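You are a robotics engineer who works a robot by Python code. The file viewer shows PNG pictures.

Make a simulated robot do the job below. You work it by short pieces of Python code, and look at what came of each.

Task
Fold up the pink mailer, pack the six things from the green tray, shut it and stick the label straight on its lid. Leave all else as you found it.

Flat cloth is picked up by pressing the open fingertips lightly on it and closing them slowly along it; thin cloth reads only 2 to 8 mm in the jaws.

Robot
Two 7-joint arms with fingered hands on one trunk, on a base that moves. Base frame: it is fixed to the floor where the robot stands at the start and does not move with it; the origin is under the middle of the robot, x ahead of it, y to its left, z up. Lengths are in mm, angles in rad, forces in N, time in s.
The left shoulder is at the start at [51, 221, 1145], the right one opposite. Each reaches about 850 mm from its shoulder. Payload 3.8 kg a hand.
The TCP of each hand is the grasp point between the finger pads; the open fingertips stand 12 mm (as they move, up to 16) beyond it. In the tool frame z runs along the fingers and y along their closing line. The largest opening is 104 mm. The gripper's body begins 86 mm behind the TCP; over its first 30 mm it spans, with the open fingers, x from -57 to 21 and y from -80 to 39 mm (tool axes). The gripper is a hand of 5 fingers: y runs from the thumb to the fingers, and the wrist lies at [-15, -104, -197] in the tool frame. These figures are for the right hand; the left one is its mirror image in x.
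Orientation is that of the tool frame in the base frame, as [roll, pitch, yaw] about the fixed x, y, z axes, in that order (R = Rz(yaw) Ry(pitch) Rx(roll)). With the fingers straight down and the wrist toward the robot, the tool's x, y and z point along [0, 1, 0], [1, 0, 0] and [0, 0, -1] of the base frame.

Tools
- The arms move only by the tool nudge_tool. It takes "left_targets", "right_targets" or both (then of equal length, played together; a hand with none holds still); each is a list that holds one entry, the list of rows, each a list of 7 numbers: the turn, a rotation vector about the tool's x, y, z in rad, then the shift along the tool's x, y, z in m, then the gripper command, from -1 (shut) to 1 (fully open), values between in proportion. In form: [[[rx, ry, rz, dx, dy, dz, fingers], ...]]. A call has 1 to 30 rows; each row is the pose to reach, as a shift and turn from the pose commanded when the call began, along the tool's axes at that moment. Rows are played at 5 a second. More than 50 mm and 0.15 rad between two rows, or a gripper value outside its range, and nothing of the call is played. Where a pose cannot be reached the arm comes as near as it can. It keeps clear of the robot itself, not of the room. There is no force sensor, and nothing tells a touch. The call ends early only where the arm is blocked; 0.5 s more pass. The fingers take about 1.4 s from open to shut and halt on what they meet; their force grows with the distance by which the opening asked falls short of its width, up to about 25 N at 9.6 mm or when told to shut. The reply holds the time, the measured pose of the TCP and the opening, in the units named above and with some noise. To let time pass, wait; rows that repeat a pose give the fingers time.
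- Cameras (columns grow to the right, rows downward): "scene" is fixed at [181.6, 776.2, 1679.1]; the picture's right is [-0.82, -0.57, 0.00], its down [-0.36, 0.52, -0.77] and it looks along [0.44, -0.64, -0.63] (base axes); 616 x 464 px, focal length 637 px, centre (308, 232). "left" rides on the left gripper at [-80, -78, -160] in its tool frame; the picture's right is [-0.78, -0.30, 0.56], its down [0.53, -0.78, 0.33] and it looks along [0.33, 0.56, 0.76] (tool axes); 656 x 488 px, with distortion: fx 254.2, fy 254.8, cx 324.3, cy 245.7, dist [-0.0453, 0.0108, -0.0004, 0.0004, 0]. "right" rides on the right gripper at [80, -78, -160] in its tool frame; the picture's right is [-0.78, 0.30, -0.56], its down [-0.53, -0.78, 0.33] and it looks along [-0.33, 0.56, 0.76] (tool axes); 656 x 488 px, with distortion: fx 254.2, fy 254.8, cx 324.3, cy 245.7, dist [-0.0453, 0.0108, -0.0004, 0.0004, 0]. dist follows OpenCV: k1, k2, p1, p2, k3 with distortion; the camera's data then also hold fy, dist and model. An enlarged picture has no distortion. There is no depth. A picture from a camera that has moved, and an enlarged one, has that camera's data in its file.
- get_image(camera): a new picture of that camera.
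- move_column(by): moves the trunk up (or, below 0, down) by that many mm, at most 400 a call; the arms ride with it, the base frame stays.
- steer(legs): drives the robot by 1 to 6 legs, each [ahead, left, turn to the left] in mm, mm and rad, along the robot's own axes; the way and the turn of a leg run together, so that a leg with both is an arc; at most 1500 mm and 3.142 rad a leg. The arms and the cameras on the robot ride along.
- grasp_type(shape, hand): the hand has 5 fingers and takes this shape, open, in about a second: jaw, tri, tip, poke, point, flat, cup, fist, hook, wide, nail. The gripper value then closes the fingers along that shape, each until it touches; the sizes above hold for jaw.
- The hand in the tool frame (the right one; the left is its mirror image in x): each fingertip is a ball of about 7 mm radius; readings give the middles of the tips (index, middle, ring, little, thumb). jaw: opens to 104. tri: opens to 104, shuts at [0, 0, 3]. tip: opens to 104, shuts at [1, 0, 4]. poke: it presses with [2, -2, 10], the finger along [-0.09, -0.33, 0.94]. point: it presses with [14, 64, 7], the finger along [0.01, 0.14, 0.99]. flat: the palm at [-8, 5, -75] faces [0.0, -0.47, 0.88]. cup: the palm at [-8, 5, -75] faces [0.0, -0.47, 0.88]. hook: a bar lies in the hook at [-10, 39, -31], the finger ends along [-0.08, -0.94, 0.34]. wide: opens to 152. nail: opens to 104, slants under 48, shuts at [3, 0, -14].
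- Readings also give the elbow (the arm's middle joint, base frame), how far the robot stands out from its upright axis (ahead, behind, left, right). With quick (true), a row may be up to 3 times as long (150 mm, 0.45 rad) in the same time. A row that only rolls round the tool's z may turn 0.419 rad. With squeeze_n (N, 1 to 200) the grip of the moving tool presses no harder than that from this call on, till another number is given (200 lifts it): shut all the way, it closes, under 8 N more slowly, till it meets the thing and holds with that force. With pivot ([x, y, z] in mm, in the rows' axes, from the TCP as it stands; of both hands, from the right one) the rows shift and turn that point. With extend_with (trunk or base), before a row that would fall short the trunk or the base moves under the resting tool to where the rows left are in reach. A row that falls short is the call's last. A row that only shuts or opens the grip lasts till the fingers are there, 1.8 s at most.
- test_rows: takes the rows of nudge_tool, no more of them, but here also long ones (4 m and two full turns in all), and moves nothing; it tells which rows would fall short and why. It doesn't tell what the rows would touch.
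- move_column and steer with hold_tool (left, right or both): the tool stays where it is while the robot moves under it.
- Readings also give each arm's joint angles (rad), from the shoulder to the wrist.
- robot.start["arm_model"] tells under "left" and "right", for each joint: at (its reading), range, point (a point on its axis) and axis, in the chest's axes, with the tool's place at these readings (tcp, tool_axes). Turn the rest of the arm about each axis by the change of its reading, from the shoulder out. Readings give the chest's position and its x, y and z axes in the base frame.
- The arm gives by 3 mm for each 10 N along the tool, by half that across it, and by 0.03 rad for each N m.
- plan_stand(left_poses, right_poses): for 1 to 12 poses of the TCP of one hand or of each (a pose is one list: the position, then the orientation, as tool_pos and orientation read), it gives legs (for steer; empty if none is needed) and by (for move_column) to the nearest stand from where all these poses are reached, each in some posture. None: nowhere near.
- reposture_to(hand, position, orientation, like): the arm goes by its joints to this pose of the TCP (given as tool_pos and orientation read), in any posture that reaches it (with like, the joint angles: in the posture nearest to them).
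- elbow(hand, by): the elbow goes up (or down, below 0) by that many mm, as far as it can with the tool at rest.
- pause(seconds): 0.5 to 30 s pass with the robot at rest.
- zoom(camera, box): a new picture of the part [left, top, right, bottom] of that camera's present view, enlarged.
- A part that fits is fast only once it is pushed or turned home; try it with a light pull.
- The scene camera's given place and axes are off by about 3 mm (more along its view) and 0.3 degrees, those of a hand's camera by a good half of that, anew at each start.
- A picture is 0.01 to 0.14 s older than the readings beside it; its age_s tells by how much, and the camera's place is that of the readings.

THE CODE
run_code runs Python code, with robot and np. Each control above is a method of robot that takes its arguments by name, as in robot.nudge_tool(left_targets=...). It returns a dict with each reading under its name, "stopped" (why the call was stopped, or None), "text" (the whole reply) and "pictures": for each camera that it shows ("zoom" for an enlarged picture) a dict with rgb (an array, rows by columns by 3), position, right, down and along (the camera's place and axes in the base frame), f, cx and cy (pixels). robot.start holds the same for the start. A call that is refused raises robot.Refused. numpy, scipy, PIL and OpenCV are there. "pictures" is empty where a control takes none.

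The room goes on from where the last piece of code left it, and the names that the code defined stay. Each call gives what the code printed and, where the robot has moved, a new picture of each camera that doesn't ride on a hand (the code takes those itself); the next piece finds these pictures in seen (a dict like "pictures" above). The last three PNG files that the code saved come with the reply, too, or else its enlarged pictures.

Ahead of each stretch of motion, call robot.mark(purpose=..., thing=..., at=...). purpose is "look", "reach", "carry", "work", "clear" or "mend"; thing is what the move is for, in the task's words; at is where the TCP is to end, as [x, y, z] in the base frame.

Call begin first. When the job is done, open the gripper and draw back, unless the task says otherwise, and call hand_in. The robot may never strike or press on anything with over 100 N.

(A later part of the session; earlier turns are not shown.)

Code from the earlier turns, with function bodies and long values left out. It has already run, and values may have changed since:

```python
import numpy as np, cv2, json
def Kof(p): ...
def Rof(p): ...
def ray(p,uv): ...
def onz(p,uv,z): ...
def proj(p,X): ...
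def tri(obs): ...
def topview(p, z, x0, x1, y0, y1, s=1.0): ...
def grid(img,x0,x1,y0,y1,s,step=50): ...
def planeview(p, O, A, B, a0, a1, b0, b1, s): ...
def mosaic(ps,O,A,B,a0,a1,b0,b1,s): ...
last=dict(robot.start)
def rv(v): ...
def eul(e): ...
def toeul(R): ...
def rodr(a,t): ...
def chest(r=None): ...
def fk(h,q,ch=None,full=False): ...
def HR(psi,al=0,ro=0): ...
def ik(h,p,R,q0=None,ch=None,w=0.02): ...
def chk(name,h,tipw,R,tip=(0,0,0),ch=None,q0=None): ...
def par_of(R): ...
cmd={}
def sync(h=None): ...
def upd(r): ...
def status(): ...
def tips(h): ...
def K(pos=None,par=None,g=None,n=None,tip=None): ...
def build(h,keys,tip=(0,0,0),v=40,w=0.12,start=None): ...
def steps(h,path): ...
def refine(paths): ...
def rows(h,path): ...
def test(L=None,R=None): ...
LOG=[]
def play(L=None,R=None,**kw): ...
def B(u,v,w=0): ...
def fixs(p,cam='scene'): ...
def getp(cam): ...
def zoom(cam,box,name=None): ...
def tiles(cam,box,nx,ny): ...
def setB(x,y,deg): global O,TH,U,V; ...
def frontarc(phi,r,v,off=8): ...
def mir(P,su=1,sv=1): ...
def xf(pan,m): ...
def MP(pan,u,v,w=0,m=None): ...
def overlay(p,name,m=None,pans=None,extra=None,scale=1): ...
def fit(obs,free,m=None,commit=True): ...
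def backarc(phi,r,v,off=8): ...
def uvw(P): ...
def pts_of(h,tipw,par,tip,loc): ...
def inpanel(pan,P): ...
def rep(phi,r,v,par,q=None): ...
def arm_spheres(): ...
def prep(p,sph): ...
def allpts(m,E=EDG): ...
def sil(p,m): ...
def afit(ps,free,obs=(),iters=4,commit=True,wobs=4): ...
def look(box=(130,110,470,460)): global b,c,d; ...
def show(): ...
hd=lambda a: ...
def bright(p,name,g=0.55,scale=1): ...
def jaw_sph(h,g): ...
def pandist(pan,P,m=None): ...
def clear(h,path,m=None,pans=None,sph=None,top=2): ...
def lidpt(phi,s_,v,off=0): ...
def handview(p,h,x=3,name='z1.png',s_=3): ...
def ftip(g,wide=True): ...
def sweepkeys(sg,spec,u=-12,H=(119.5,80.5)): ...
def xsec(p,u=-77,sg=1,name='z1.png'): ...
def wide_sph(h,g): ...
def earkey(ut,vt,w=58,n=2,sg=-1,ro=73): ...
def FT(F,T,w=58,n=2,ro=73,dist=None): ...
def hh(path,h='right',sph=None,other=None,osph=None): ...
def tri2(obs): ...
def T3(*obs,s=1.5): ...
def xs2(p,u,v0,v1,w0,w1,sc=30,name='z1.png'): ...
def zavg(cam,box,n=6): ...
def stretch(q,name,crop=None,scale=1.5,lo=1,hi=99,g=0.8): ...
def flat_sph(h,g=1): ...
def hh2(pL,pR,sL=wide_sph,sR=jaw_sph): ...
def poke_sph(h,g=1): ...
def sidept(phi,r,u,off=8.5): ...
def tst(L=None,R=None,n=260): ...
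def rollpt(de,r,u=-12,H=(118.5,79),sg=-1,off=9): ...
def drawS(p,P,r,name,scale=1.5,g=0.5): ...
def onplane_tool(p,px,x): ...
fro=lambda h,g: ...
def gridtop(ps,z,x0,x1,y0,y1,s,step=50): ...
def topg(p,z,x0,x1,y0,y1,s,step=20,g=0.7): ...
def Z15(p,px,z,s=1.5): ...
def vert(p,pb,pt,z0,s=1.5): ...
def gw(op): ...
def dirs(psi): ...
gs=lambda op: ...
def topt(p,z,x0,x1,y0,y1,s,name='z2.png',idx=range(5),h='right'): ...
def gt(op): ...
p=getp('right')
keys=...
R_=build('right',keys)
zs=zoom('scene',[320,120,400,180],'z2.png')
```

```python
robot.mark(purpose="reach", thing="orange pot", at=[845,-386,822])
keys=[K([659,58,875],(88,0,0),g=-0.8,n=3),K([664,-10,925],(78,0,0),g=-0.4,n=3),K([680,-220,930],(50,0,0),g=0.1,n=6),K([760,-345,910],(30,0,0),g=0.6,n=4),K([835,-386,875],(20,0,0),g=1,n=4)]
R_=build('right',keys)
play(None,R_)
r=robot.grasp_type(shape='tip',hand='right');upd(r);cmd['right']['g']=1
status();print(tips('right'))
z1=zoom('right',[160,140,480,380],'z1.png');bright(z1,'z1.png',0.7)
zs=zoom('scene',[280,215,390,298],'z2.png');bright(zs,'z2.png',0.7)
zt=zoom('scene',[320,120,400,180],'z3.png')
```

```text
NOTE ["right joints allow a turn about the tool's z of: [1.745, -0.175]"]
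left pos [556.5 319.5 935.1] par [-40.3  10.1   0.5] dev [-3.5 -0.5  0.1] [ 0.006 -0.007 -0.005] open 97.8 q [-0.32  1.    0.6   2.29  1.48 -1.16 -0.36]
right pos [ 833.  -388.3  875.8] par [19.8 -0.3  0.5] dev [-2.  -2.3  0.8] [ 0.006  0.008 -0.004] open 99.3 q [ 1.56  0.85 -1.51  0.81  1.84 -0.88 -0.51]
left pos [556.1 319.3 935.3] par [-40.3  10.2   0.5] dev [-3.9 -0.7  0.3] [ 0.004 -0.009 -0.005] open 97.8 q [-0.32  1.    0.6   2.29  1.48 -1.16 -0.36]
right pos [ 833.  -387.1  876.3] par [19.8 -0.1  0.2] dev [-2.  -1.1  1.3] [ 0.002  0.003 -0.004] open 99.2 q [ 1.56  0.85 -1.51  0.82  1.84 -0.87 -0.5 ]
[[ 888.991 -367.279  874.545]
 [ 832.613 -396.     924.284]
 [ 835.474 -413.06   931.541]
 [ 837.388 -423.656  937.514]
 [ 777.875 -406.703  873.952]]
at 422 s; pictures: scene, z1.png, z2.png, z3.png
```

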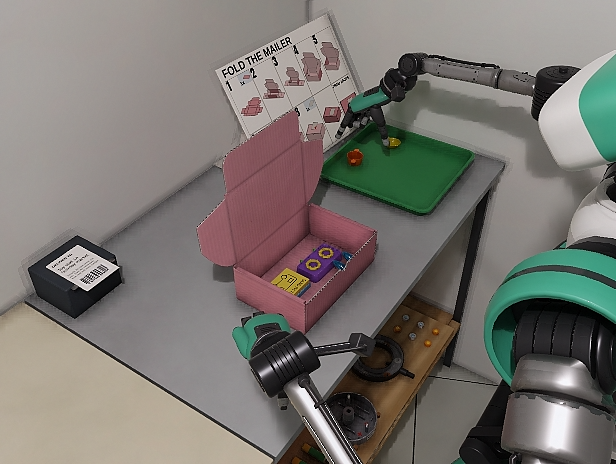

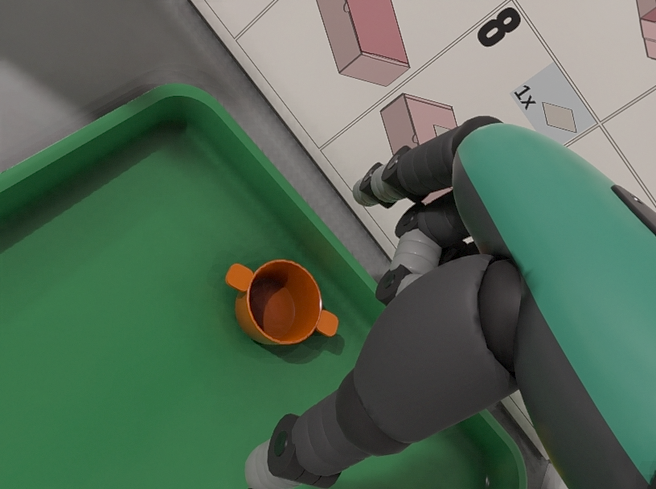

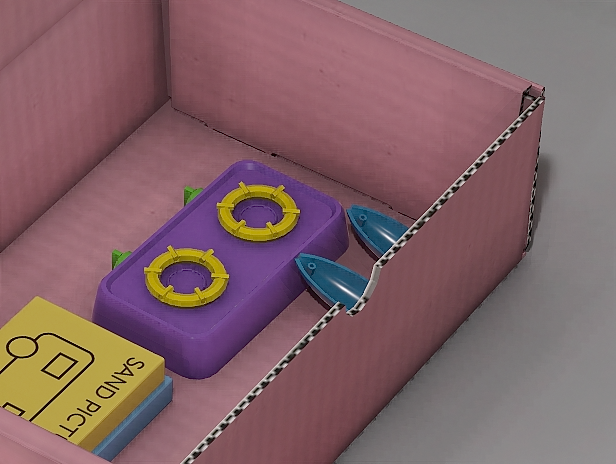

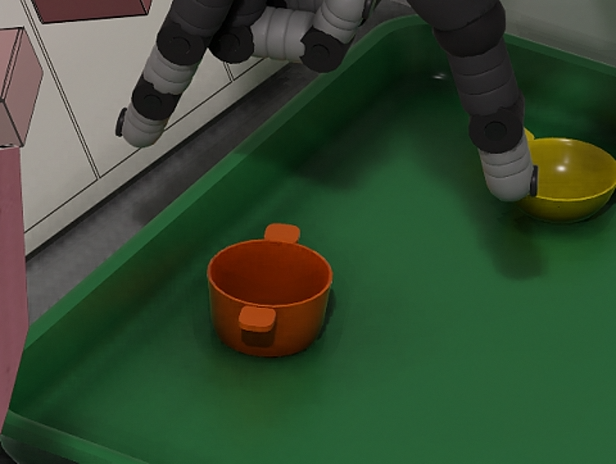

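```python
h1=T3((z1,(239,277)),(zt,(257,319)),s=1);h2=T3((z1,(327,323)),(zt,(283,233)),s=1)
c=T3((z1,(284,302)),(zt,(269.5,272)),s=1)
print(h1,h2,c,(h1+h2)/2,np.degrees(np.arctan2(*(h1-h2)[1::-1])))
print([Z15(z1,px,828,s=1).round(1) for px in [(284,260),(321,302),(284,343),(247,302)]])
for px in [(298,258),(348,208)]:
    print([uvw(Z15(zs,px,z,s=1)).round(1) for z in (812,820,826)])
print([Z15(z1,px,819,s=1).round(1) for px in [(330,225),(318,232),(370,275)]])
```

```text
[ 837.242 -363.401  825.681] [ 855.483 -409.326  827.572] [ 845.994 -386.355  827.613] [ 846.362 -386.364  826.627] 111.66206241860726
[array([ 862.2, -372. ,  828. ]), array([ 862.7, -399.9,  828. ]), array([ 833.4, -399.2,  828. ]), array([ 833.1, -373.6,  828. ])]
[array([-13.6, -66. ,   7. ]), array([-18.3, -58.5,  15. ]), array([-21.9, -52.8,  21. ])]
[array([-13.7, -99.7,   7. ]), array([-18.4, -91.8,  15. ]), array([-21.9, -85.9,  21. ])]
[array([ 905.2, -377.6,  819. ]), array([ 895.7, -375.6,  819. ]), array([ 904.4, -414. ,  819. ])]
at 422 s; pictures: none, as the robot has not moved
```

```python
G=np.array([848.3,-385.5,820.5])
keys=[K(G+[-2,0,28],(21,0,0),g=gt(60),n=4),K(G,(21,0,0),g=gt(54),n=4),K(G,g=gt(54),n=1)]
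R_=build('right',keys)
print(tst(None,R_))
play(None,R_,squeeze_n=10)
T=tips('right');print(T[[0,4]],T[[0,4]].mean(0))
z1=zoom('right',[200,180,440,360],'z1.png');bright(z1,'z1.png',0.7)
zt=zoom('scene',[320,120,400,180],'z3.png')
```

```text
every row is in reach
NOTE ["right joints allow a turn about the tool's z of: [1.571, 0.0]"]
left pos [556.1 319.3 935.3] par [-40.3  10.2   0.5] dev [-3.9 -0.7  0.3] [ 0.004 -0.009 -0.005] open 97.8 q [-0.32  1.    0.6   2.29  1.48 -1.16 -0.36]
right pos [ 846.4 -386.7  821.9] par [20.8 -0.1 -0.2] dev [-1.9 -1.2  1.4] [-0.005  0.001 -0.003] open 53.7 q [ 1.45  0.69 -1.44  0.55  1.9  -0.84 -0.7 ]
[[ 877.488 -374.795  817.913]
 [ 814.054 -399.007  818.79 ]] [ 845.771 -386.901  818.352]
at 424 s; pictures: scene, z1.png, z3.png
```

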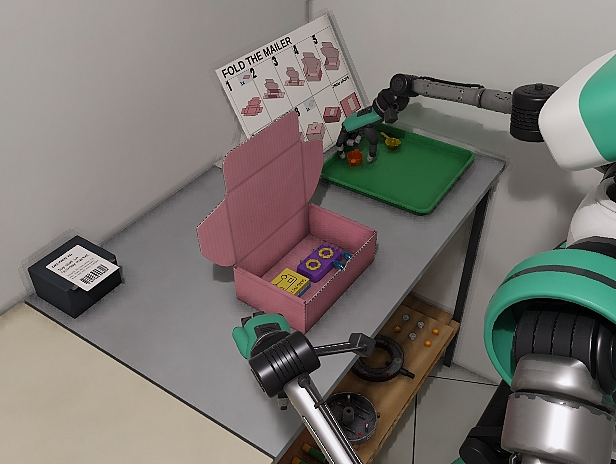

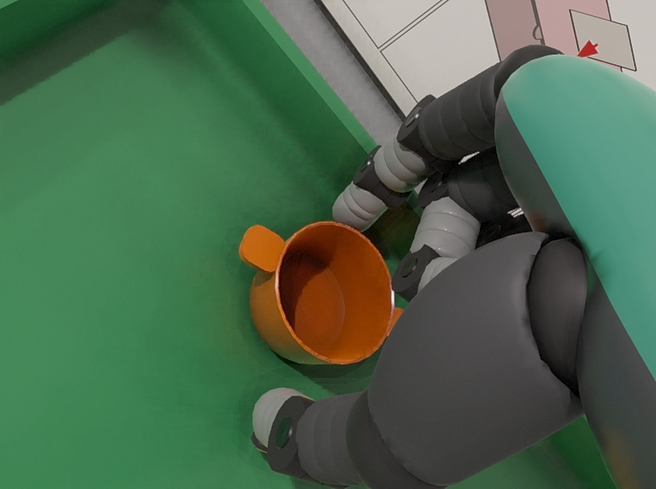

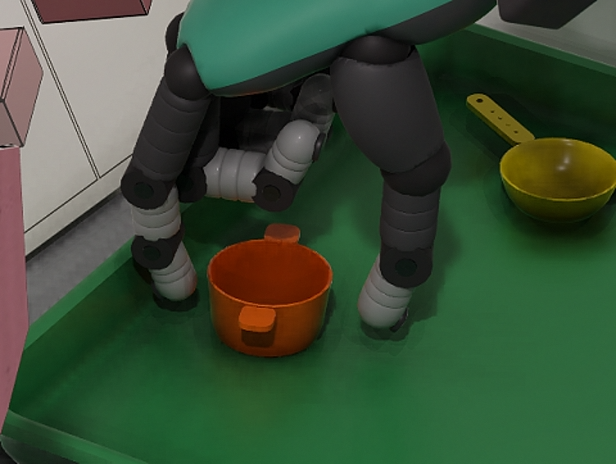

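```python
play(None,build('right',[K(g=-1,n=1),K(g=-1,n=3)]),squeeze_n=10)
print(tips('right')[[0,4]])
if 30<last['right_opening']<46:
    robot.mark(purpose="carry", thing="orange pot", at=[712,80,845])
    play(None,build('right',[K(G+[-4,2,28],n=3)]))
    print(tips('right')[[0,4]])
z1=zoom('right',[200,180,440,360],'z1.png');bright(z1,'z1.png',0.7)
zt=zoom('scene',[320,120,400,180],'z3.png')
```

```text
NOTE ["right joints allow a turn about the tool's z of: [1.571, 0.0]"]
left pos [556.1 319.3 935.3] par [-40.3  10.2   0.5] dev [-3.9 -0.7  0.3] [ 0.004 -0.009 -0.005] open 97.8 q [-0.32  1.    0.6   2.29  1.48 -1.16 -0.36]
right pos [ 846.5 -386.8  821.6] par [20.8 -0.1 -0.2] dev [-1.8 -1.3  1.1] [-0.005  0.001 -0.003] open 31.3 q [ 1.45  0.69 -1.44  0.55  1.9  -0.84 -0.7 ]
[[ 867.008 -377.741  817.237]
 [ 821.806 -395.878  818.367]]
NOTE ["right joints allow a turn about the tool's z of: [1.745, -0.175]"]
left pos [556.1 319.3 935.3] par [-40.3  10.2   0.5] dev [-3.9 -0.7  0.3] [ 0.004 -0.009 -0.005] open 97.8 q [-0.32  1.    0.6   2.29  1.48 -1.16 -0.36]
right pos [ 842.  -383.6  849.6] par [20.9 -0.2  0.2] dev [-2.3 -0.1  1.1] [ 0.002  0.004 -0.002] open 31.2 q [ 1.52  0.76 -1.52  0.68  1.9  -0.85 -0.61]
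[[ 862.484 -374.493  845.223]
 [ 816.494 -392.243  846.5  ]]
at 427 s; pictures: scene, z1.png, z3.png
```

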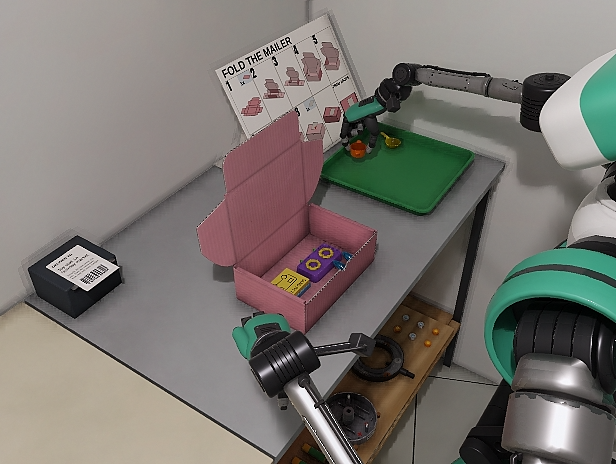

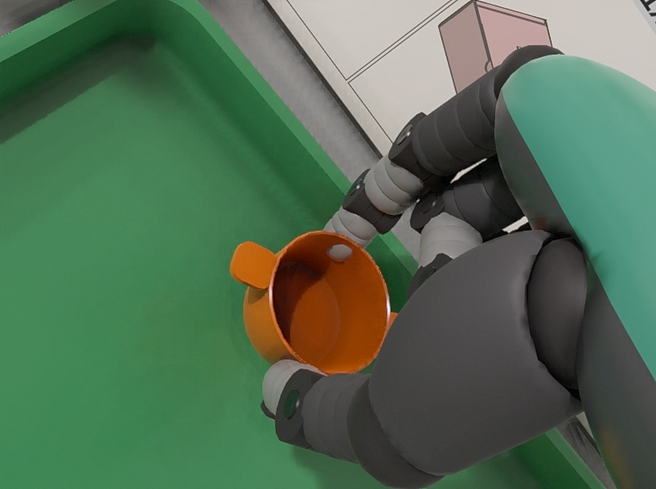

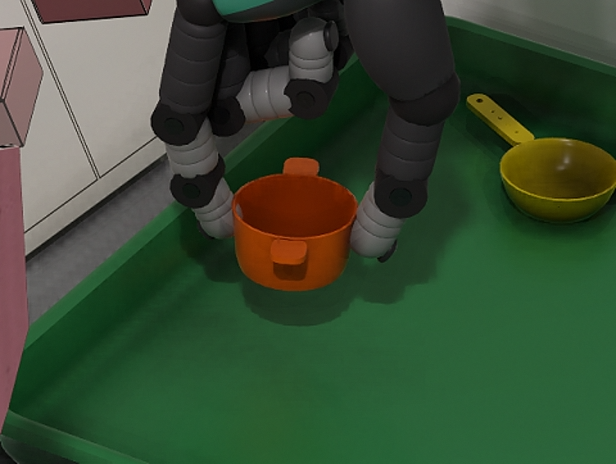

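```python
Pt=B(12,55,0)
keys=[K([800,-365,895],(21,0,0),n=3),K([700,-270,928],(18,0,0),n=4),K([680,-130,930],(14,0,0),n=4),K([700,35,920],(10,0,0),n=5),K([Pt[0]+2,Pt[1],885],(10,0,0),n=3),K([Pt[0]+2,Pt[1]+1,856],(10,0,0),n=3)]
R_=build('right',keys)
print(tst(None,R_))
clear('right',R_,sph=gs(36))
```

```text
every row is in reach
0 [ 135. -404.   61.] [(161, 'flR', 'cam'), (226, 'lid', 'cam')] low 855 f1tip
1 [ 120. -397.   77.] [(162, 'flR', 'cam'), (224, 'lid', 'cam')] low 871 f1tip
2 [ 102. -388.   90.] [(165, 'flR', 'cam'), (223, 'lid', 'cam')] low 884 f1tip
3 [  78. -374.  101.] [(164, 'flR', 'f0mid'), (221, 'lid', 'cam')] low 895 f1tip
4 [  47. -351.  111.] [(139, 'flR', 'f0mid'), (206, 'oR', 'f0dist')] low 905 f1tip
5 [  19. -323.  119.] [(117, 'flR', 'f0mid'), (181, 'oR', 'f0tip')] low 913 f1tip
6 [   2. -294.  123.] [(97, 'flR', 'f0mid'), (154, 'oR', 'f0tip')] low 916 f1tip
7 [  -6. -263.  124.] [(77, 'flR', 'f0mid'), (125, 'oR', 'f0tip')] low 917 f1tip
8 [ -13. -227.  124.] [(61, 'flR', 'f0mid'), (93, 'oR', 'f0tip')] low 918 f1tip
9 [ -17. -190.  125.] [(55, 'flR', 'f2mid'), (62, 'oR', 'f0tip')] low 918 f1tip
10 [ -19. -154.  125.] [(40, 'oR', 'f0tip'), (40, 'sR', 'f0tip')] low 918 f1tip
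11 [ -18. -119.  125.] [(35, 'iR', 'f1tip'), (35, 'sR', 'f1tip')] low 918 f1tip
12 [-15. -81. 123.] [(40, 'iR', 'f2tip'), (40, 'sR', 'f2tip')] low 917 f1tip
13 [-10. -45. 121.] [(43, 'lid', 'f3mid'), (52, 'front', 'thtip')] low 915 f1tip
14 [ -5. -14. 118.] [(39, 'lid', 'f3mid'), (54, 'front', 'thtip')] low 912 f1tip
15 [ -0.  11. 115.] [(34, 'lid', 'f3mid'), (56, 'front', 'thtip')] low 908 f1tip
16 [  5.  31. 107.] [(27, 'lid', 'f3mid'), (50, 'back', 'f2tip')] low 900 f1tip
17 [11. 48. 93.] [(20, 'lid', 'f3mid'), (39, 'back', 'f2tip')] low 886 f1tip
18 [14. 55. 80.] [(16, 'lid', 'f3mid'), (30, 'back', 'f2dist')] low 874 f1tip
19 [14. 56. 70.] [(15, 'lid', 'f3mid'), (24, 'back', 'f3mid')] low 863 f1tip
20 [14. 56. 60.] [(14, 'lid', 'f3mid'), (18, 'back', 'f3mid')] low 854 f1tip
21 [14. 56. 51.] [(13, 'lid', 'f3mid'), (14, 'back', 'f3mid')] low 844 f1tip
at 427 s; pictures: scene
```

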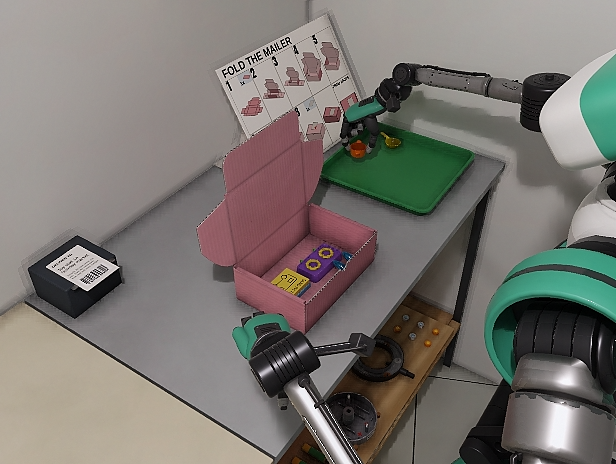

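```python
robot.mark(purpose="carry", thing="orange pot", at=[Pt[0],Pt[1],843])
keys=[K([800,-365,895],(21,0,0),n=3),K([700,-270,928],(18,0,0),n=4),K([680,-130,930],(14,0,0),n=4),K([700,35,920],(10,0,0),n=5),K([Pt[0]+1,Pt[1],885],(10,0,0),n=3),K([Pt[0]+1,Pt[1]+1,842],(10,0,0),n=5)]
R_=build('right',keys)
play(None,R_)
print(tips('right')[[0,4]])
p=getp('right');bright(p,'z1.png',0.7)
zs=zoom('scene',[250,215,390,320],'z2.png');bright(zs,'z2.png',0.7)
```

```text
NOTE ["right joints allow a turn about the tool's z of: [1.571, -1.92]"]
left pos [556.2 319.4 935.3] par [-40.3  10.2   0.5] dev [-3.8 -0.6  0.3] [ 0.004 -0.009 -0.005] open 97.8 q [-0.32  1.    0.6   2.29  1.48 -1.16 -0.36]
right pos [710.6  78.7 842.9] par [ 9.9  0.1 -0.2] dev [-3.  -1.4  0.9] [-0.003 -0.003 -0.002] open 31.3 q [ 1.6   0.29 -1.73  1.54  0.83 -1.14  1.3 ]
[[732.477  83.706 838.653]
 [683.937  75.064 839.626]]
at 433 s; pictures: scene, z1.png, z2.png
```

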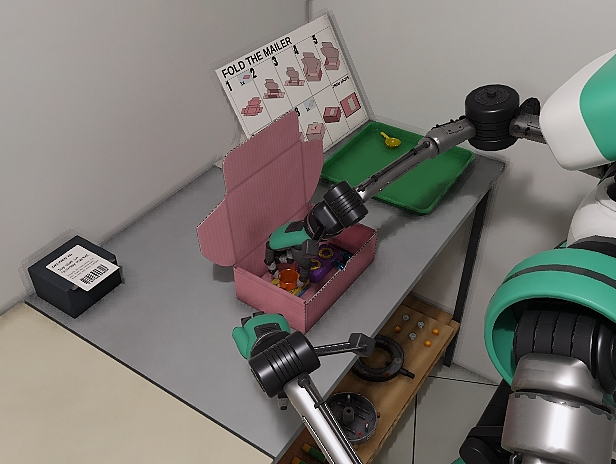

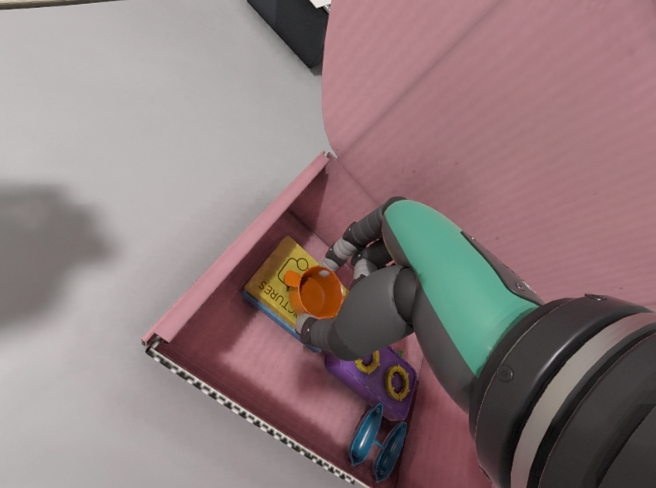

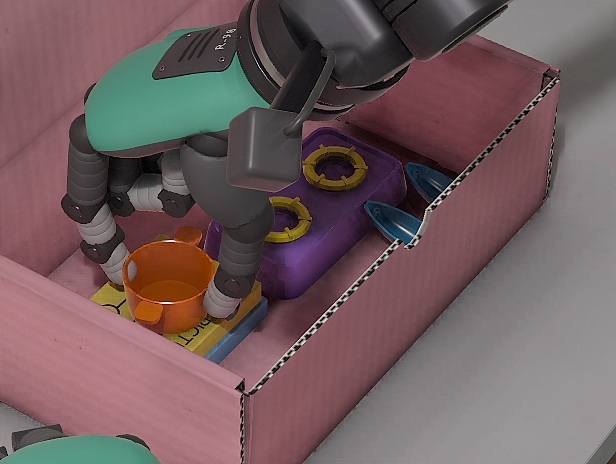

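```python
z1=zoom('right',[310,370,460,487],'z1.png');bright(z1,'z1.png',0.6)
zs=zoom('scene',[315,238,365,276],'z2.png');bright(zs,'z2.png',0.6)
```

```text
at 433 s; pictures: z1.png, z2.png
```

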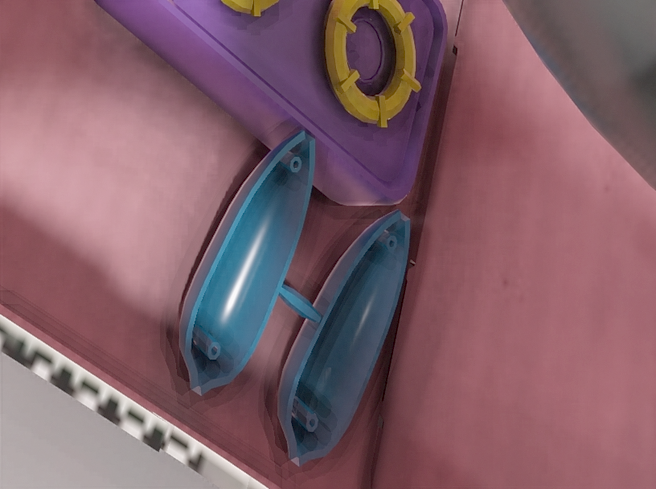

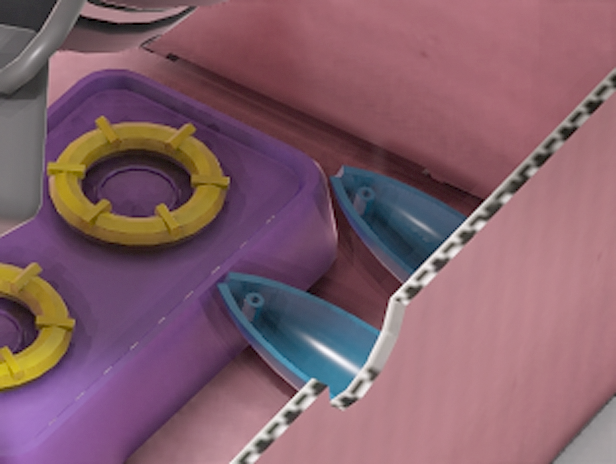

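```python
a=T3((z1,(304,130)),(zs,(222,276)),s=1);b_=T3((z1,(404,212)),(zs,(337,171)),s=1)
print(uvw(a).round(1),uvw(b_).round(1))
for px,q in (((197,394),a),((295,464),b_)):
    for w in (4,7,10,13):
        P=Z15(z1,px,805+w,s=1);print(w,uvw(P).round(1),round(np.linalg.norm(P-q),1))
print('burner R',uvw(T3((z1,(372,57)),(zs,(140,181)),s=1)).round(1))
```

```text
[-16.6 -59.3  13.3] [-16.5 -95.9  11. ]
4 [-67.7 -58.1   4. ] 52.0
7 [-67.9 -55.3   7. ] 51.8
10 [-68.1 -52.6  10. ] 52.0
13 [-68.3 -49.8  13. ] 52.5
4 [-68.3 -87.7   4. ] 53.0
7 [-68.5 -84.5   7. ] 53.4
10 [-68.7 -81.3  10. ] 54.2
13 [-68.9 -78.1  13. ] 55.4
burner R [  5.4 -68.6  17.1]
at 433 s; pictures: none, as the robot has not moved
```

```python
zt=zoom('scene',[372,122,412,152],'z3.png')
p0=cmd['right']['p'].copy()
for psi in (30,45,60):
    keys=[K(p0,g=gt(48),n=2),K(p0+[-2,-2,35],g=gt(52),n=3),K([695,20,922],(12,0,0),g=gt(56),n=3),K([680,-170,930],(20,0,0),n=5),K([740,-400,905],(psi-8,0,0),g=gt(62),n=6),K([803,-505,860],(psi,0,0),n=4),K([808,-510,817],(psi,0,0),n=4)]
    R_=build('right',keys)
    print(psi,tst(None,R_))
```

```text
30 right hand would fall short: row 22, 23, 24, 25, 26, 27 (row 22: the arm is stretched; short by 5.0 mm and 0.0 rad; the last pose is in reach with the trunk moved by -100.0 mm; with extend_with the robot looks for a place from which the rows are in reach)
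45 right hand would fall short: row 22, 23, 24, 25, 26, 27 (row 22: the arm is stretched; short by 32.0 mm and 0.035 rad; the last pose is in reach with the trunk moved by -150.0 mm; with extend_with the robot looks for a place from which the rows are in reach)
60 right hand would fall short: row 21, 22, 23, 24, 25, 26, 27 (row 21: the arm is stretched; short by 23.0 mm and 0.017 rad; no clear posture reaches the last pose from here; it does with the base 100.0 mm ahead and 0.0 to the left and the trunk moved by -150.0;
at 433 s; pictures: scene, z3.png
```

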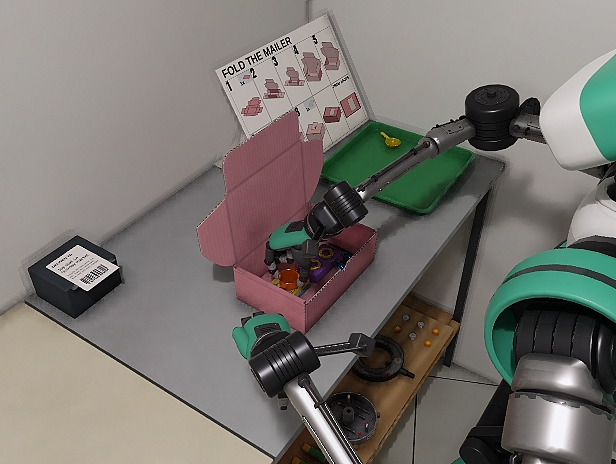

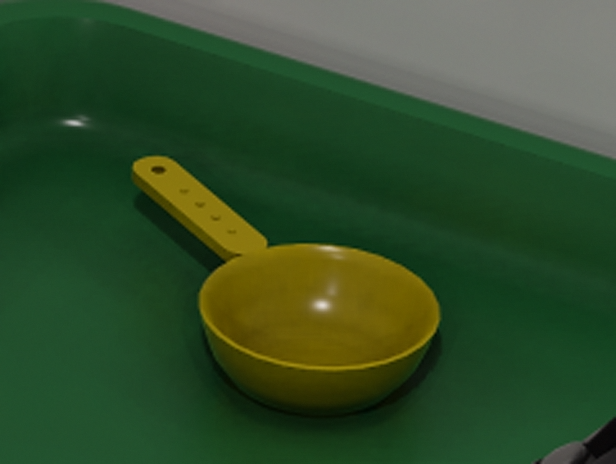

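```python
print(Z15(zt,(319,307),817,s=1).round(1),Z15(zt,(155,167),820,s=1).round(1))
for psi,al,ro in ((10,0,0),(16,0,0),(22,0,0),(25,0,-10),(25,0,10)):
    keys=[K(p0,g=gt(48),n=2),K(p0+[-2,-2,35],g=gt(52),n=3),K([695,20,922],(12,0,0),g=gt(56),n=3),K([680,-170,930],(14,0,0),n=5),K([740,-400,905],(psi-2,0,ro/2),g=gt(62),n=6),K([803,-505,860],(psi,al,ro),n=4),K([808,-510,817],(psi,al,ro),n=4)]
    R_=build('right',keys)
    print(psi,al,ro,tst(None,R_,150))
```

```text
[ 805.7 -509.7  817. ] [ 848.4 -529.4  820. ]
10 0 0 every row is in reach
16 0 0 right hand would fall short: row 25, 26, 27 (row 25: the arm is stretched; short by 10.0 mm and 0.0 rad; the last pose is in reach with the trunk move
22 0 0 right hand would fall short: row 23, 24, 25, 26, 27 (row 23: the arm is stretched; short by 8.0 mm and 0.0 rad; the last pose is in reach with the tru
25 0 -10 every row is in reach
25 0 10 right hand would fall short: row 22, 23, 24, 25, 26, 27 (row 22: the arm is stretched; short by 24.0 mm and 0.017 rad; the last pose is in reach with
at 433 s; pictures: scene
```

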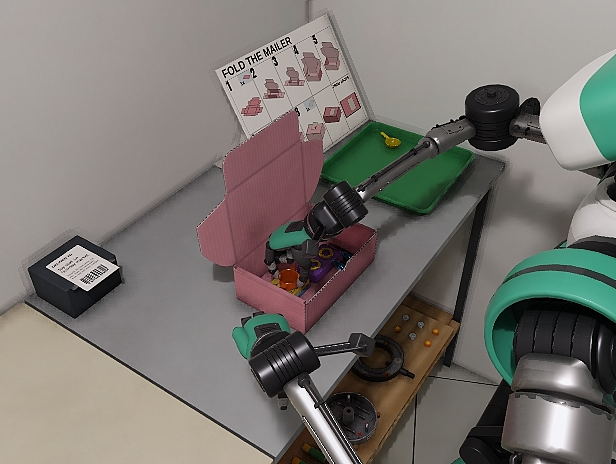

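```python
PP=(25,0,-12)
keys=[K(p0,g=gt(48),n=2),K(p0+[-2,-2,35],g=gt(52),n=3),K([695,20,922],(12,0,0),g=gt(56),n=3),K([680,-170,930],(14,0,-2),n=5),K([740,-400,905],(22,0,-8),g=gt(62),n=6),K([804,-503,850],PP,n=5)]
R_=build('right',keys)
keys2=[K([808,-510,817],PP,n=4),K([800,-500,860],PP,n=3),K([700,-300,925],(16,0,-12),n=6),K([690,-120,928],(10,0,-12),n=5),K([712,-2,880],(8,0,-12),n=5),K([714,-2,836],(8,0,-12),n=4)]
R2=build('right',keys2,start=R_[-1])
print(tst(None,R_+R2[:6]))
print(chk('right',R2) if False else '')
clear('right',R_[:14])
print()
clear('right',R2[12:],sph=gs(40))
```

```text
every row is in reach

0 [13. 56. 37.] [(14, 'back', 'f3mid'), (16, 'lid', 'f3mid')] low 830 f1tip
1 [13. 56. 37.] [(9, 'back', 'f3mid'), (11, 'lid', 'f3mid')] low 830 f1tip
2 [13. 56. 43.] [(9, 'back', 'f3mid'), (10, 'lid', 'f3mid')] low 837 f1tip
3 [12. 55. 57.] [(11, 'lid', 'f3mid'), (14, 'back', 'f3mid')] low 851 f1tip
4 [11. 54. 72.] [(13, 'lid', 'f3mid'), (23, 'back', 'f2dist')] low 866 f1tip
5 [ 7. 44. 89.] [(18, 'lid', 'f3mid'), (33, 'back', 'f2tip')] low 882 f1tip
6 [  0.  22. 107.] [(25, 'lid', 'f3mid'), (44, 'front', 'thtip')] low 900 f1tip
7 [ -5.  -4. 117.] [(31, 'lid', 'f3mid'), (46, 'front', 'thtip')] low 910 f1tip
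8 [ -9. -34. 120.] [(35, 'lid', 'f3mid'), (45, 'front', 'thtip')] low 913 f1tip
9 [-13. -71. 122.] [(39, 'lid', 'f3mid'), (40, 'flR', 'f3mid')] low 916 f1tip
10 [ -16. -112.  124.] [(34, 'iR', 'f1tip'), (34, 'sR', 'f1tip')] low 917 f1tip
11 [ -18. -154.  125.] [(39, 'oR', 'f0tip'), (39, 'sR', 'f0tip')] low 918 f1tip
12 [ -19. -194.  125.] [(51, 'flR', 'f1mid'), (64, 'oR', 'f0tip')] low 919 f0tip
13 [ -16. -234.  124.] [(60, 'flR', 'f0mid'), (97, 'oR', 'f0tip')] low 918 f0tip

0 [   2. -324.  120.] [(119, 'flR', 'f0mid'), (180, 'oR', 'f0mid')] low 913 f0tip
1 [  -1. -288.  121.] [(89, 'flR', 'f0mid'), (148, 'oR', 'f0dist')] low 914 f0tip
2 [  -5. -250.  122.] [(62, 'flR', 'f0mid'), (113, 'oR', 'f0tip')] low 915 f0tip
3 [  -7. -211.  122.] [(49, 'flR', 'f0mid'), (79, 'oR', 'f0tip')] low 915 f0tip
4 [  -9. -176.  123.] [(44, 'flR', 'f2mid'), (51, 'oR', 'f0tip')] low 916 f0tip
5 [  -9. -144.  123.] [(35, 'oR', 'f0tip'), (35, 'sR', 'f0tip')] low 916 f0tip
6 [  -7. -114.  120.] [(31, 'iR', 'thtip'), (31, 'sR', 'thtip')] low 912 f0tip
7 [ -2. -82. 111.] [(33, 'iR', 'f2tip'), (33, 'sR', 'f2tip')] low 904 f0tip
8 [  4. -54.  99.] [(30, 'lid', 'f3mid'), (40, 'flR', 'f3mid')] low 892 f0tip
9 [  9. -34.  87.] [(23, 'lid', 'f3mid'), (39, 'back', 'f1dist')] low 879 f0tip
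10 [ 12. -26.  75.] [(20, 'lid', 'f3mid'), (31, 'back', 'f2dist')] low 868 f0tip
11 [ 13. -26.  65.] [(18, 'lid', 'f3mid'), (26, 'back', 'f2dist')] low 857 f0tip
12 [ 13. -26.  54.] [(16, 'lid', 'f3mid'), (20, 'back', 'f3mid')] low 846 f0tip
13 [ 14. -26.  42.] [(15, 'back', 'f3mid'), (15, 'lid', 'f3mid')] low 835 f0tip
14 [ 14. -26.  31.] [(13, 'back', 'f3mid'), (14, 'lid', 'f3mid')] low 824 f0tip
at 433 s; pictures: scene
```

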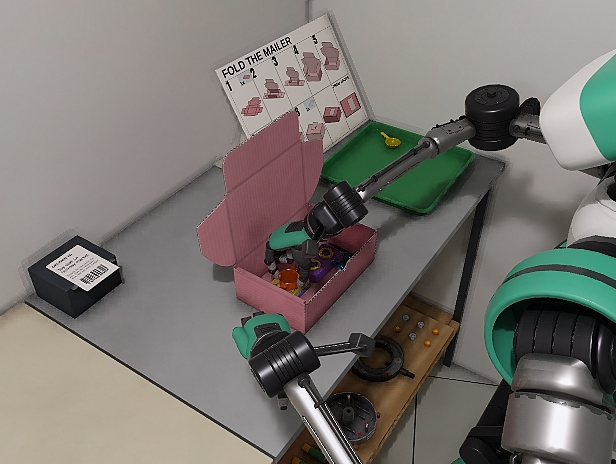

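```python
robot.mark(purpose="clear", thing="orange pot", at=[695,20,922])
play(None,R_[:8])
robot.mark(purpose="reach", thing="yellow pan", at=[806,-510,819])
play(None,R_[8:])
print(tips('right')[[0,4]])
z1=zoom('right',[180,160,460,368],'z1.png');bright(z1,'z1.png',0.7)
zs=zoom('scene',[250,215,390,320],'z2.png');bright(zs,'z2.png',0.7)
zt=zoom('scene',[366,115,416,153],'z3.png')
```

```text
NOTE ["right joints allow a turn about the tool's z of: [2.269, -2.443]"]
left pos [556.2 319.7 935. ] par [-40.3  10.2   0.5] dev [-3.8 -0.3  0. ] [ 0.004 -0.009 -0.005] open 97.8 q [-0.32  1.    0.59  2.29  1.48 -1.15 -0.37]
right pos [693.7  19.7 923.1] par [11.7 -0.1  0. ] dev [-1.3 -0.3  1.1] [-0.     0.002 -0.005] open 55.9 q [ 1.73  0.53 -1.66  1.8   0.97 -1.21  1.2 ]
NOTE ["right joints allow a turn about the tool's z of: [0.175, -0.175]"]
left pos [556.5 319.4 935.1] par [-40.3  10.1   0.5] dev [-3.5 -0.6  0.1] [ 0.006 -0.007 -0.005] open 97.8 q [-0.32  1.    0.6   2.29  1.48 -1.16 -0.36]
right pos [ 802.4 -503.8  851. ] par [ 24.8  -0.1 -11.7] dev [-1.6 -0.8  1. ] [ 0.004  0.005 -0.004] open 60.8 q [ 1.51  0.96 -1.54  0.72  1.95 -0.79 -0.92]
[[ 838.21  -488.584  847.065]
 [ 768.257 -520.042  848.53 ]]
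at 439 s; pictures: scene, z1.png, z2.png, z3.png
```

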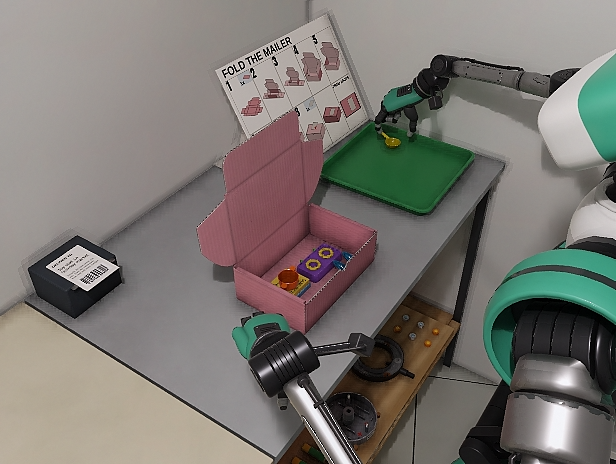

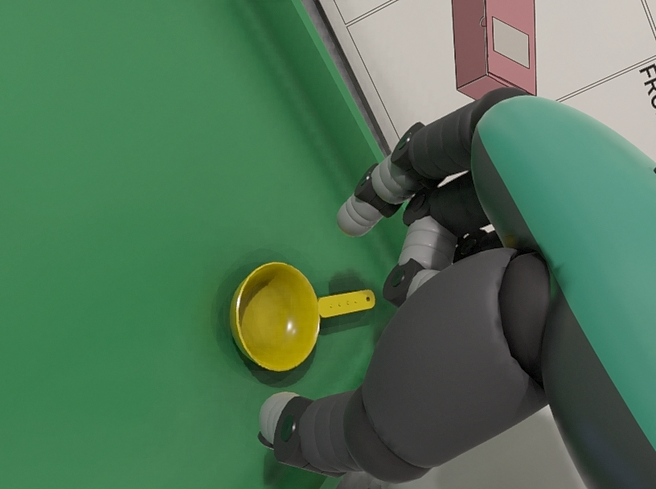

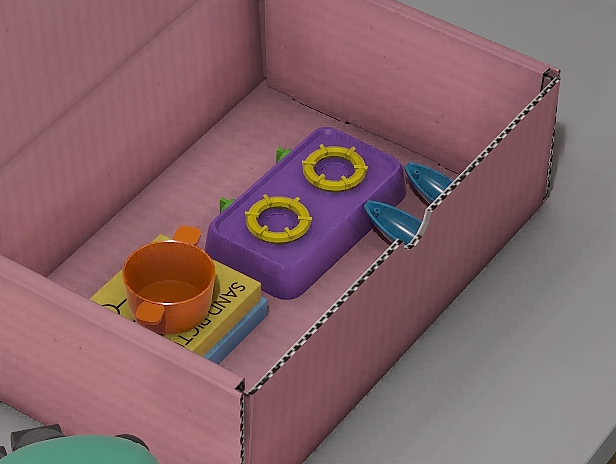

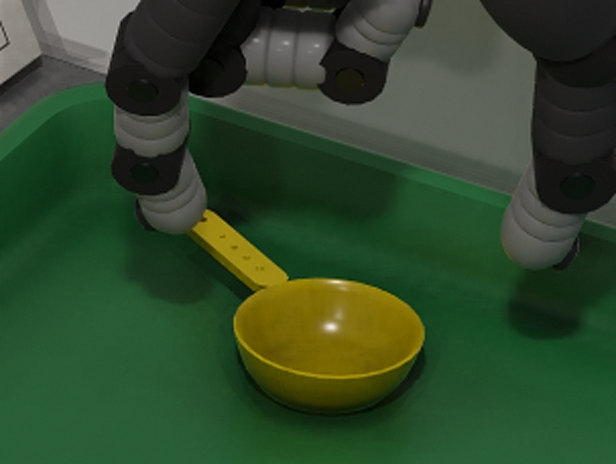

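```python
c=T3((z1,(278,316.5)),(zt,(329,328)),s=1);print(c)
print(T3((z1,(368,298)),(zt,(203,218)),s=1))
print(T3((z1,(322,306)),(zt,(270,279)),s=1))
for z in (815,817,819): print(z,Z15(z1,(278,316.5),z,s=1).round(1),Z15(zt,(329,328),z,s=1).round(1), np.linalg.norm(Z15(z1,(280,262),z,s=1)-Z15(z1,(278,371),z,s=1)).round(1))
# burner L
print(uvw(Z15(zs,(279,217),824,s=1)).round(1),Z15(zs,(279,217),824,s=1).round(1),uvw(Z15(zs,(334,166),824,s=1)).round(1))
```

```text
[ 805.281 -506.665  819.801]
[ 847.587 -527.954  822.289]
[ 824.622 -515.83   820.937]
815 [ 810.3 -508.9  815. ] [ 807.1 -512.7  815. ] 41.0
817 [ 808.9 -508.1  817. ] [ 805.7 -509.8  817. ] 40.5
819 [ 807.5 -507.3  819. ] [ 804.2 -506.8  819. ] 40.0
[  6.9 -24.8  19. ] [706.9  -0.7 824. ] [  5.9 -68.2  19. ]
at 439 s; pictures: none, as the robot has not moved
```

```python
G=np.array([807.8,-505.8,820.3])
R_=build('right',[K(G+[0,0,10],PP,g=gt(55),n=2),K(G,PP,g=gt(52),n=2),K(G,g=gt(52),n=1)])
play(None,R_,squeeze_n=8)
T=tips('right');print(T[[0,4]],T[[0,4]].mean(0))
zt=zoom('scene',[366,115,416,153],'z2.png')
play(None,build('right',[K(g=-1,n=1),K(g=-1,n=3)]),squeeze_n=8)
print(tips('right')[[0,4]])
if 28<last['right_opening']<46:
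    robot.mark(purpose="carry", thing="yellow pan", at=[708,-1,839])
    play(None,build('right',[K(G+[-4,3,28],n=3)]))
    print(tips('right')[[0,4]])
z1=zoom('right',[200,180,440,360],'z1.png');bright(z1,'z1.png',0.7)
zt=zoom('scene',[366,115,416,153],'z3.png')
```

```text
NOTE ["right joints allow a turn about the tool's z of: [0.175, 0.0]"]
left pos [556.2 319.3 935.3] par [-40.3  10.2   0.5] dev [-3.8 -0.7  0.3] [ 0.004 -0.009 -0.005] open 97.8 q [-0.32  1.    0.6   2.29  1.48 -1.16 -0.36]
right pos [ 804.  -507.2  820.6] par [ 24.9   0.  -12. ] dev [-3.8 -1.4  0.3] [ 0.001 -0.    -0.002] open 50.4 q [ 1.44  0.9  -1.49  0.61  1.99 -0.77 -1.  ]
[[ 833.863 -494.576  815.846]
 [ 774.353 -521.23   817.465]] [ 804.108 -507.903  816.656]
NOTE ["right joints allow a turn about the tool's z of: [0.175, 0.0]"]
left pos [556.  319.4 935.3] par [-40.3  10.2   0.5] dev [-4.  -0.6  0.3] [ 0.004 -0.009 -0.005] open 97.8 q [-0.32  1.    0.6   2.29  1.48 -1.16 -0.36]
right pos [ 804.  -507.4  820.8] par [ 24.9   0.  -12.1] dev [-3.8 -1.6  0.5] [-0.001 -0.001 -0.002] open 32.9 q [ 1.44  0.9  -1.49  0.61  1.99 -0.77 -1.  ]
[[ 825.309 -497.962  817.014]
 [ 781.504 -517.835  817.922]]
NOTE ["right joints allow a turn about the tool's z of: [0.175, -0.175]"]
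left pos [556.2 319.3 935.2] par [-40.3  10.2   0.5] dev [-3.8 -0.7  0.2] [ 0.004 -0.009 -0.005] open 97.8 q [-0.32  1.    0.59  2.29  1.48 -1.15 -0.37]
right pos [ 799.9 -504.2  850.4] par [ 24.9   0.  -12.1] dev [-3.9 -1.4  2.1] [-0.001 -0.001 -0.002] open 7.7 q [ 1.51  0.97 -1.56  0.73  1.96 -0.78 -0.92]
[[ 809.707 -498.719  846.237]
 [ 789.    -510.165  847.501]]
at 443 s; pictures: scene, z2.png, z1.png, z3.png
```

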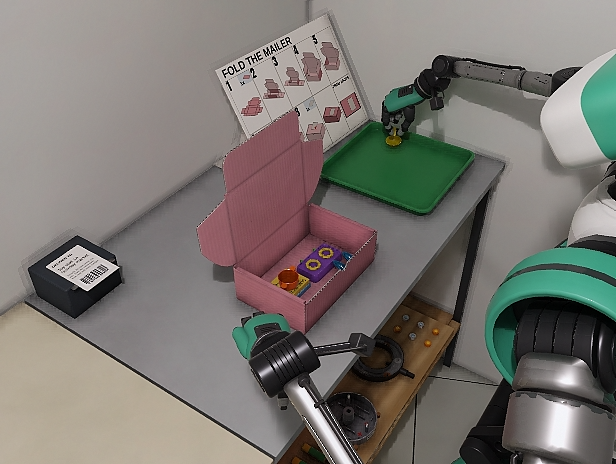

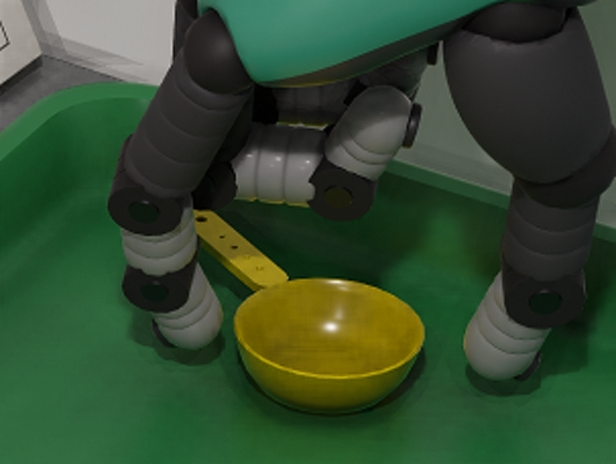

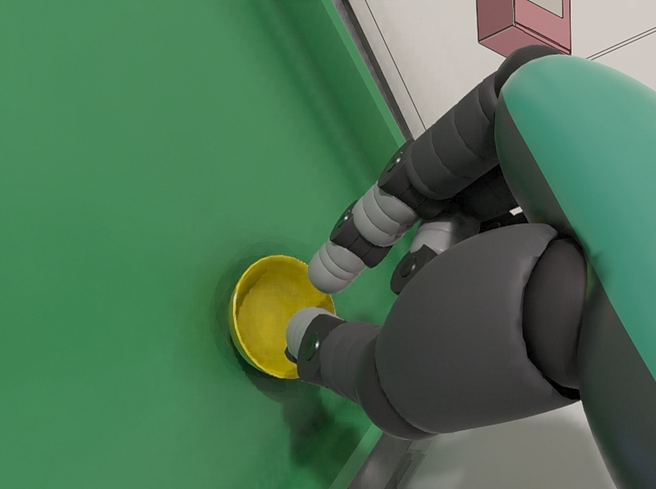

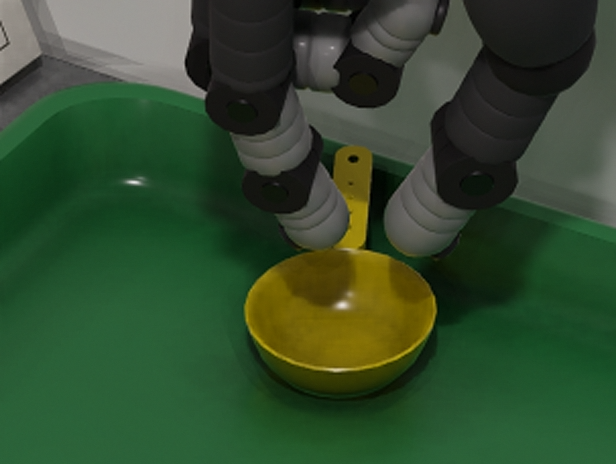

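```python
for z in (817,819,821): print(z,Z15(z1,(287,316),z,s=1).round(1),Z15(zt,(341,309),z,s=1).round(1))
print(Z15(zt,(353,159),821.5,s=1).round(1))
Cp=np.array([809.3,-516,819])
for psi in (-30,-15,0):
    d=np.array([np.cos(np.radians(psi)),np.sin(np.radians(psi)),0])
    Mid=Cp-18*d+[0,0,-3]
    par=(psi,20,0)
    R_=build('right',[K(Mid+[0,0,25]-2*d,par,g=gt(14),tip=(1,0,4)),K(Mid,par,g=gt(12),tip=(1,0,4),n=3)])
    print(psi,tst(None,R_,200),len(R_))
for al in (20,15,10,5):
    Rm=HR(5,al,0);P=B(7-18,-25,31)-Rm@np.array([1,0,4])
    print(al,end=' ');clear('right',[dict(p=P,R=Rm,g=-1)],sph=gs(14),top=3)
```

```text
817 [ 811.6 -514.2  817. ] [ 807.3 -517.9  817. ]
819 [ 810.1 -513.3  819. ] [ 805.8 -514.9  819. ]
821 [ 808.7 -512.4  821. ] [ 804.4 -511.9  821. ]
[ 831.8 -567.5  821.5]
-30 every row is in reach 13
-15 every row is in reach 11
0 every row is in reach 9
20 0 [-12. -26.  35.] [(-3, 'front', 'thprox'), (19, 'base', 'thtip'), (40, 'iR', 'f3mid')] low 824 thtip
15 0 [-12. -26.  35.] [(3, 'front', 'thprox'), (20, 'base', 'thtip'), (40, 'iR', 'f3mid')] low 825 thtip
10 0 [-12. -26.  35.] [(9, 'front', 'thprox'), (22, 'base', 'thtip'), (41, 'iR', 'f3prox')] low 827 thtip
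5 0 [-11. -26.  35.] [(16, 'front', 'thprox'), (23, 'base', 'thtip'), (41, 'iR', 'f3prox')] low 828 thtip
at 443 s; pictures: scene
```

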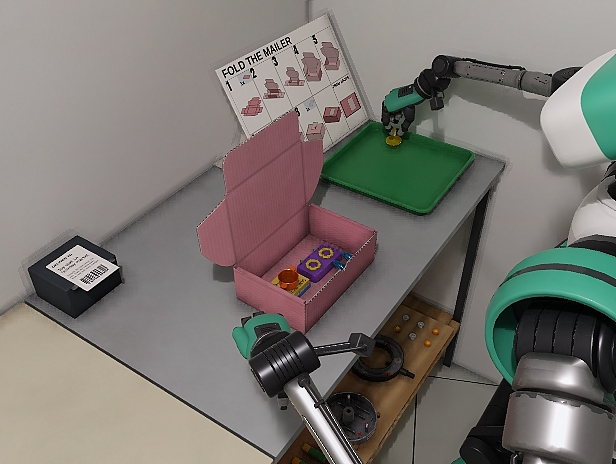

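```python
Cp=np.array([808,-513.5,819.5]);psi=-28
d=np.array([np.cos(np.radians(psi)),np.sin(np.radians(psi)),0])
Mid=Cp-18*d+[0,0,-2.8];PP=(psi,20,0);TT=(1,0,4)
robot.mark(purpose="mend", thing="yellow pan", at=Mid.tolist())
off=np.array([2.5,0.8,-1])
R_=build('right',[K(Mid+off+[0,0,20]-3*d,PP,g=gt(15),tip=TT,n=9),K(Mid+off,PP,g=gt(14),tip=TT,n=3)])
play(None,R_,squeeze_n=10)
T=tips('right');print(T[[0,4]],T[[0,4]].mean(0),Mid)
z1=zoom('right',[220,200,420,350],'z1.png');bright(z1,'z1.png',0.7)
zt=zoom('scene',[372,120,416,153],'z3.png')
```

```text
NOTE ["right joints allow a turn about the tool's z of: [1.745, -0.349]"]
left pos [556.1 319.3 935.3] par [-40.3  10.2   0.5] dev [-3.9 -0.7  0.3] [ 0.004 -0.009 -0.005] open 97.8 q [-0.32  1.    0.6   2.29  1.48 -1.16 -0.36]
right pos [ 789.4 -505.2  819.8] par [-27.8  19.7  -0.1] dev [-3.5 -0.7  0.3] [0.    0.005 0.003] open 14.2 q [ 1.43  1.17 -1.71  1.31  0.43 -0.58  1.44]
[[ 802.338 -512.142  820.926]
 [ 778.087 -498.906  811.754]] [ 790.213 -505.524  816.34 ] [ 792.107 -505.05   816.7  ]
at 447 s; pictures: scene, z1.png, z3.png
```

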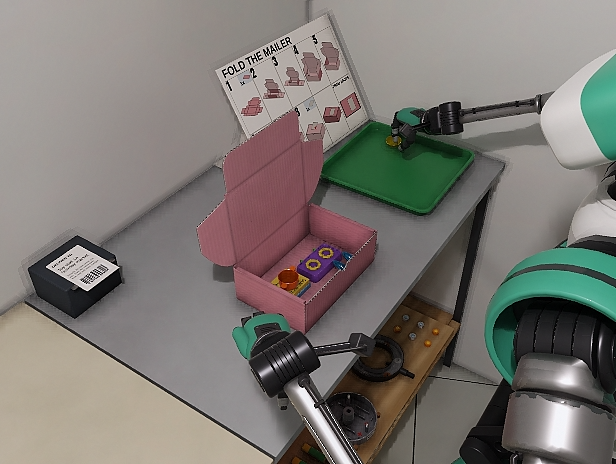

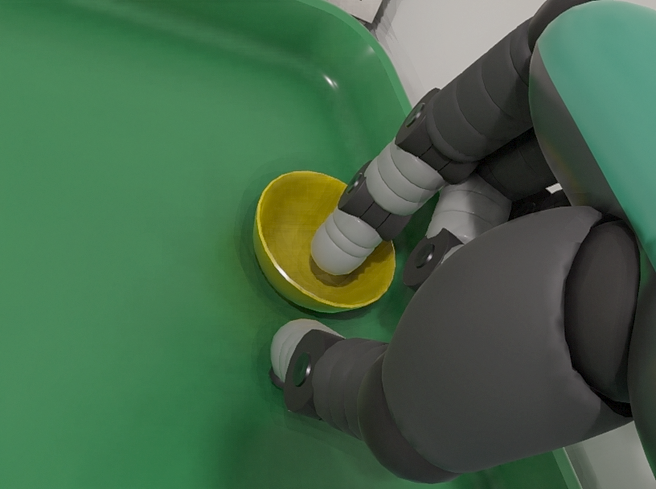

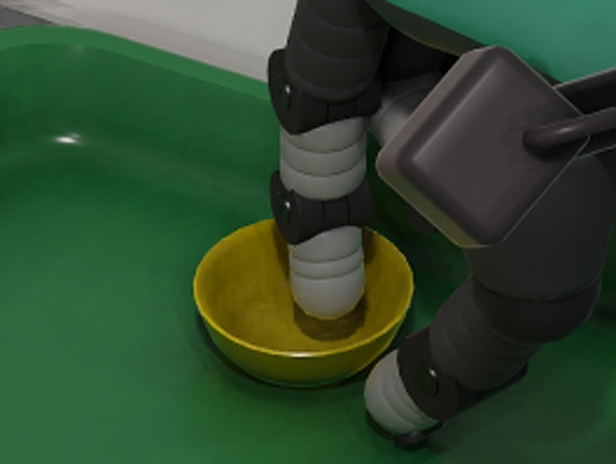

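```python
p0=cmd['right']['p'].copy()
play(None,build('right',[K(p0+[1.2,-0.4,-0.8],g=-1,n=2),K(g=-1,n=3)]),squeeze_n=10)
print(tips('right')[[0,4]])
zt=zoom('scene',[372,116,416,149],'z2.png')
robot.mark(purpose="carry", thing="yellow pan", at=[695,-10,840])
play(None,build('right',[K(p0+[-4,6,30],n=4)]))
print(tips('right')[[0,4]])
z1=zoom('right',[220,200,420,350],'z1.png');bright(z1,'z1.png',0.7)
zt=zoom('scene',[368,112,418,150],'z3.png')
```

```text
NOTE ["right joints allow a turn about the tool's z of: [1.571, -0.349]"]
left pos [556.1 319.3 935.3] par [-40.3  10.2   0.5] dev [-3.9 -0.7  0.3] [ 0.004 -0.009 -0.005] open 97.8 q [-0.32  1.    0.6   2.29  1.48 -1.16 -0.36]
right pos [ 791.7 -506.8  820.1] par [-27.8  19.7  -0.1] dev [-2.4 -1.9  1.4] [0.    0.005 0.003] open 0.0 q [ 1.43  1.17 -1.71  1.3   0.44 -0.57  1.44]
[[ 795.398 -506.158  817.443]
 [ 788.212 -505.984  816.733]]
NOTE ["right joints allow a turn about the tool's z of: [1.745, -0.349]"]
left pos [556.1 319.4 935.3] par [-40.3  10.2   0.5] dev [-3.9 -0.6  0.3] [ 0.004 -0.009 -0.005] open 97.8 q [-0.32  1.    0.6   2.29  1.48 -1.16 -0.36]
right pos [ 785.4 -499.5  852.4] par [-27.8  19.9  -0.1] dev [-3.5 -1.   2.9] [-0.001  0.003  0.003] open 0.0 q [ 1.48  1.23 -1.69  1.4   0.49 -0.64  1.36]
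[[ 789.103 -498.86   849.749]
 [ 781.918 -498.687  849.026]]
at 450 s; pictures: scene, z2.png, z1.png, z3.png
```

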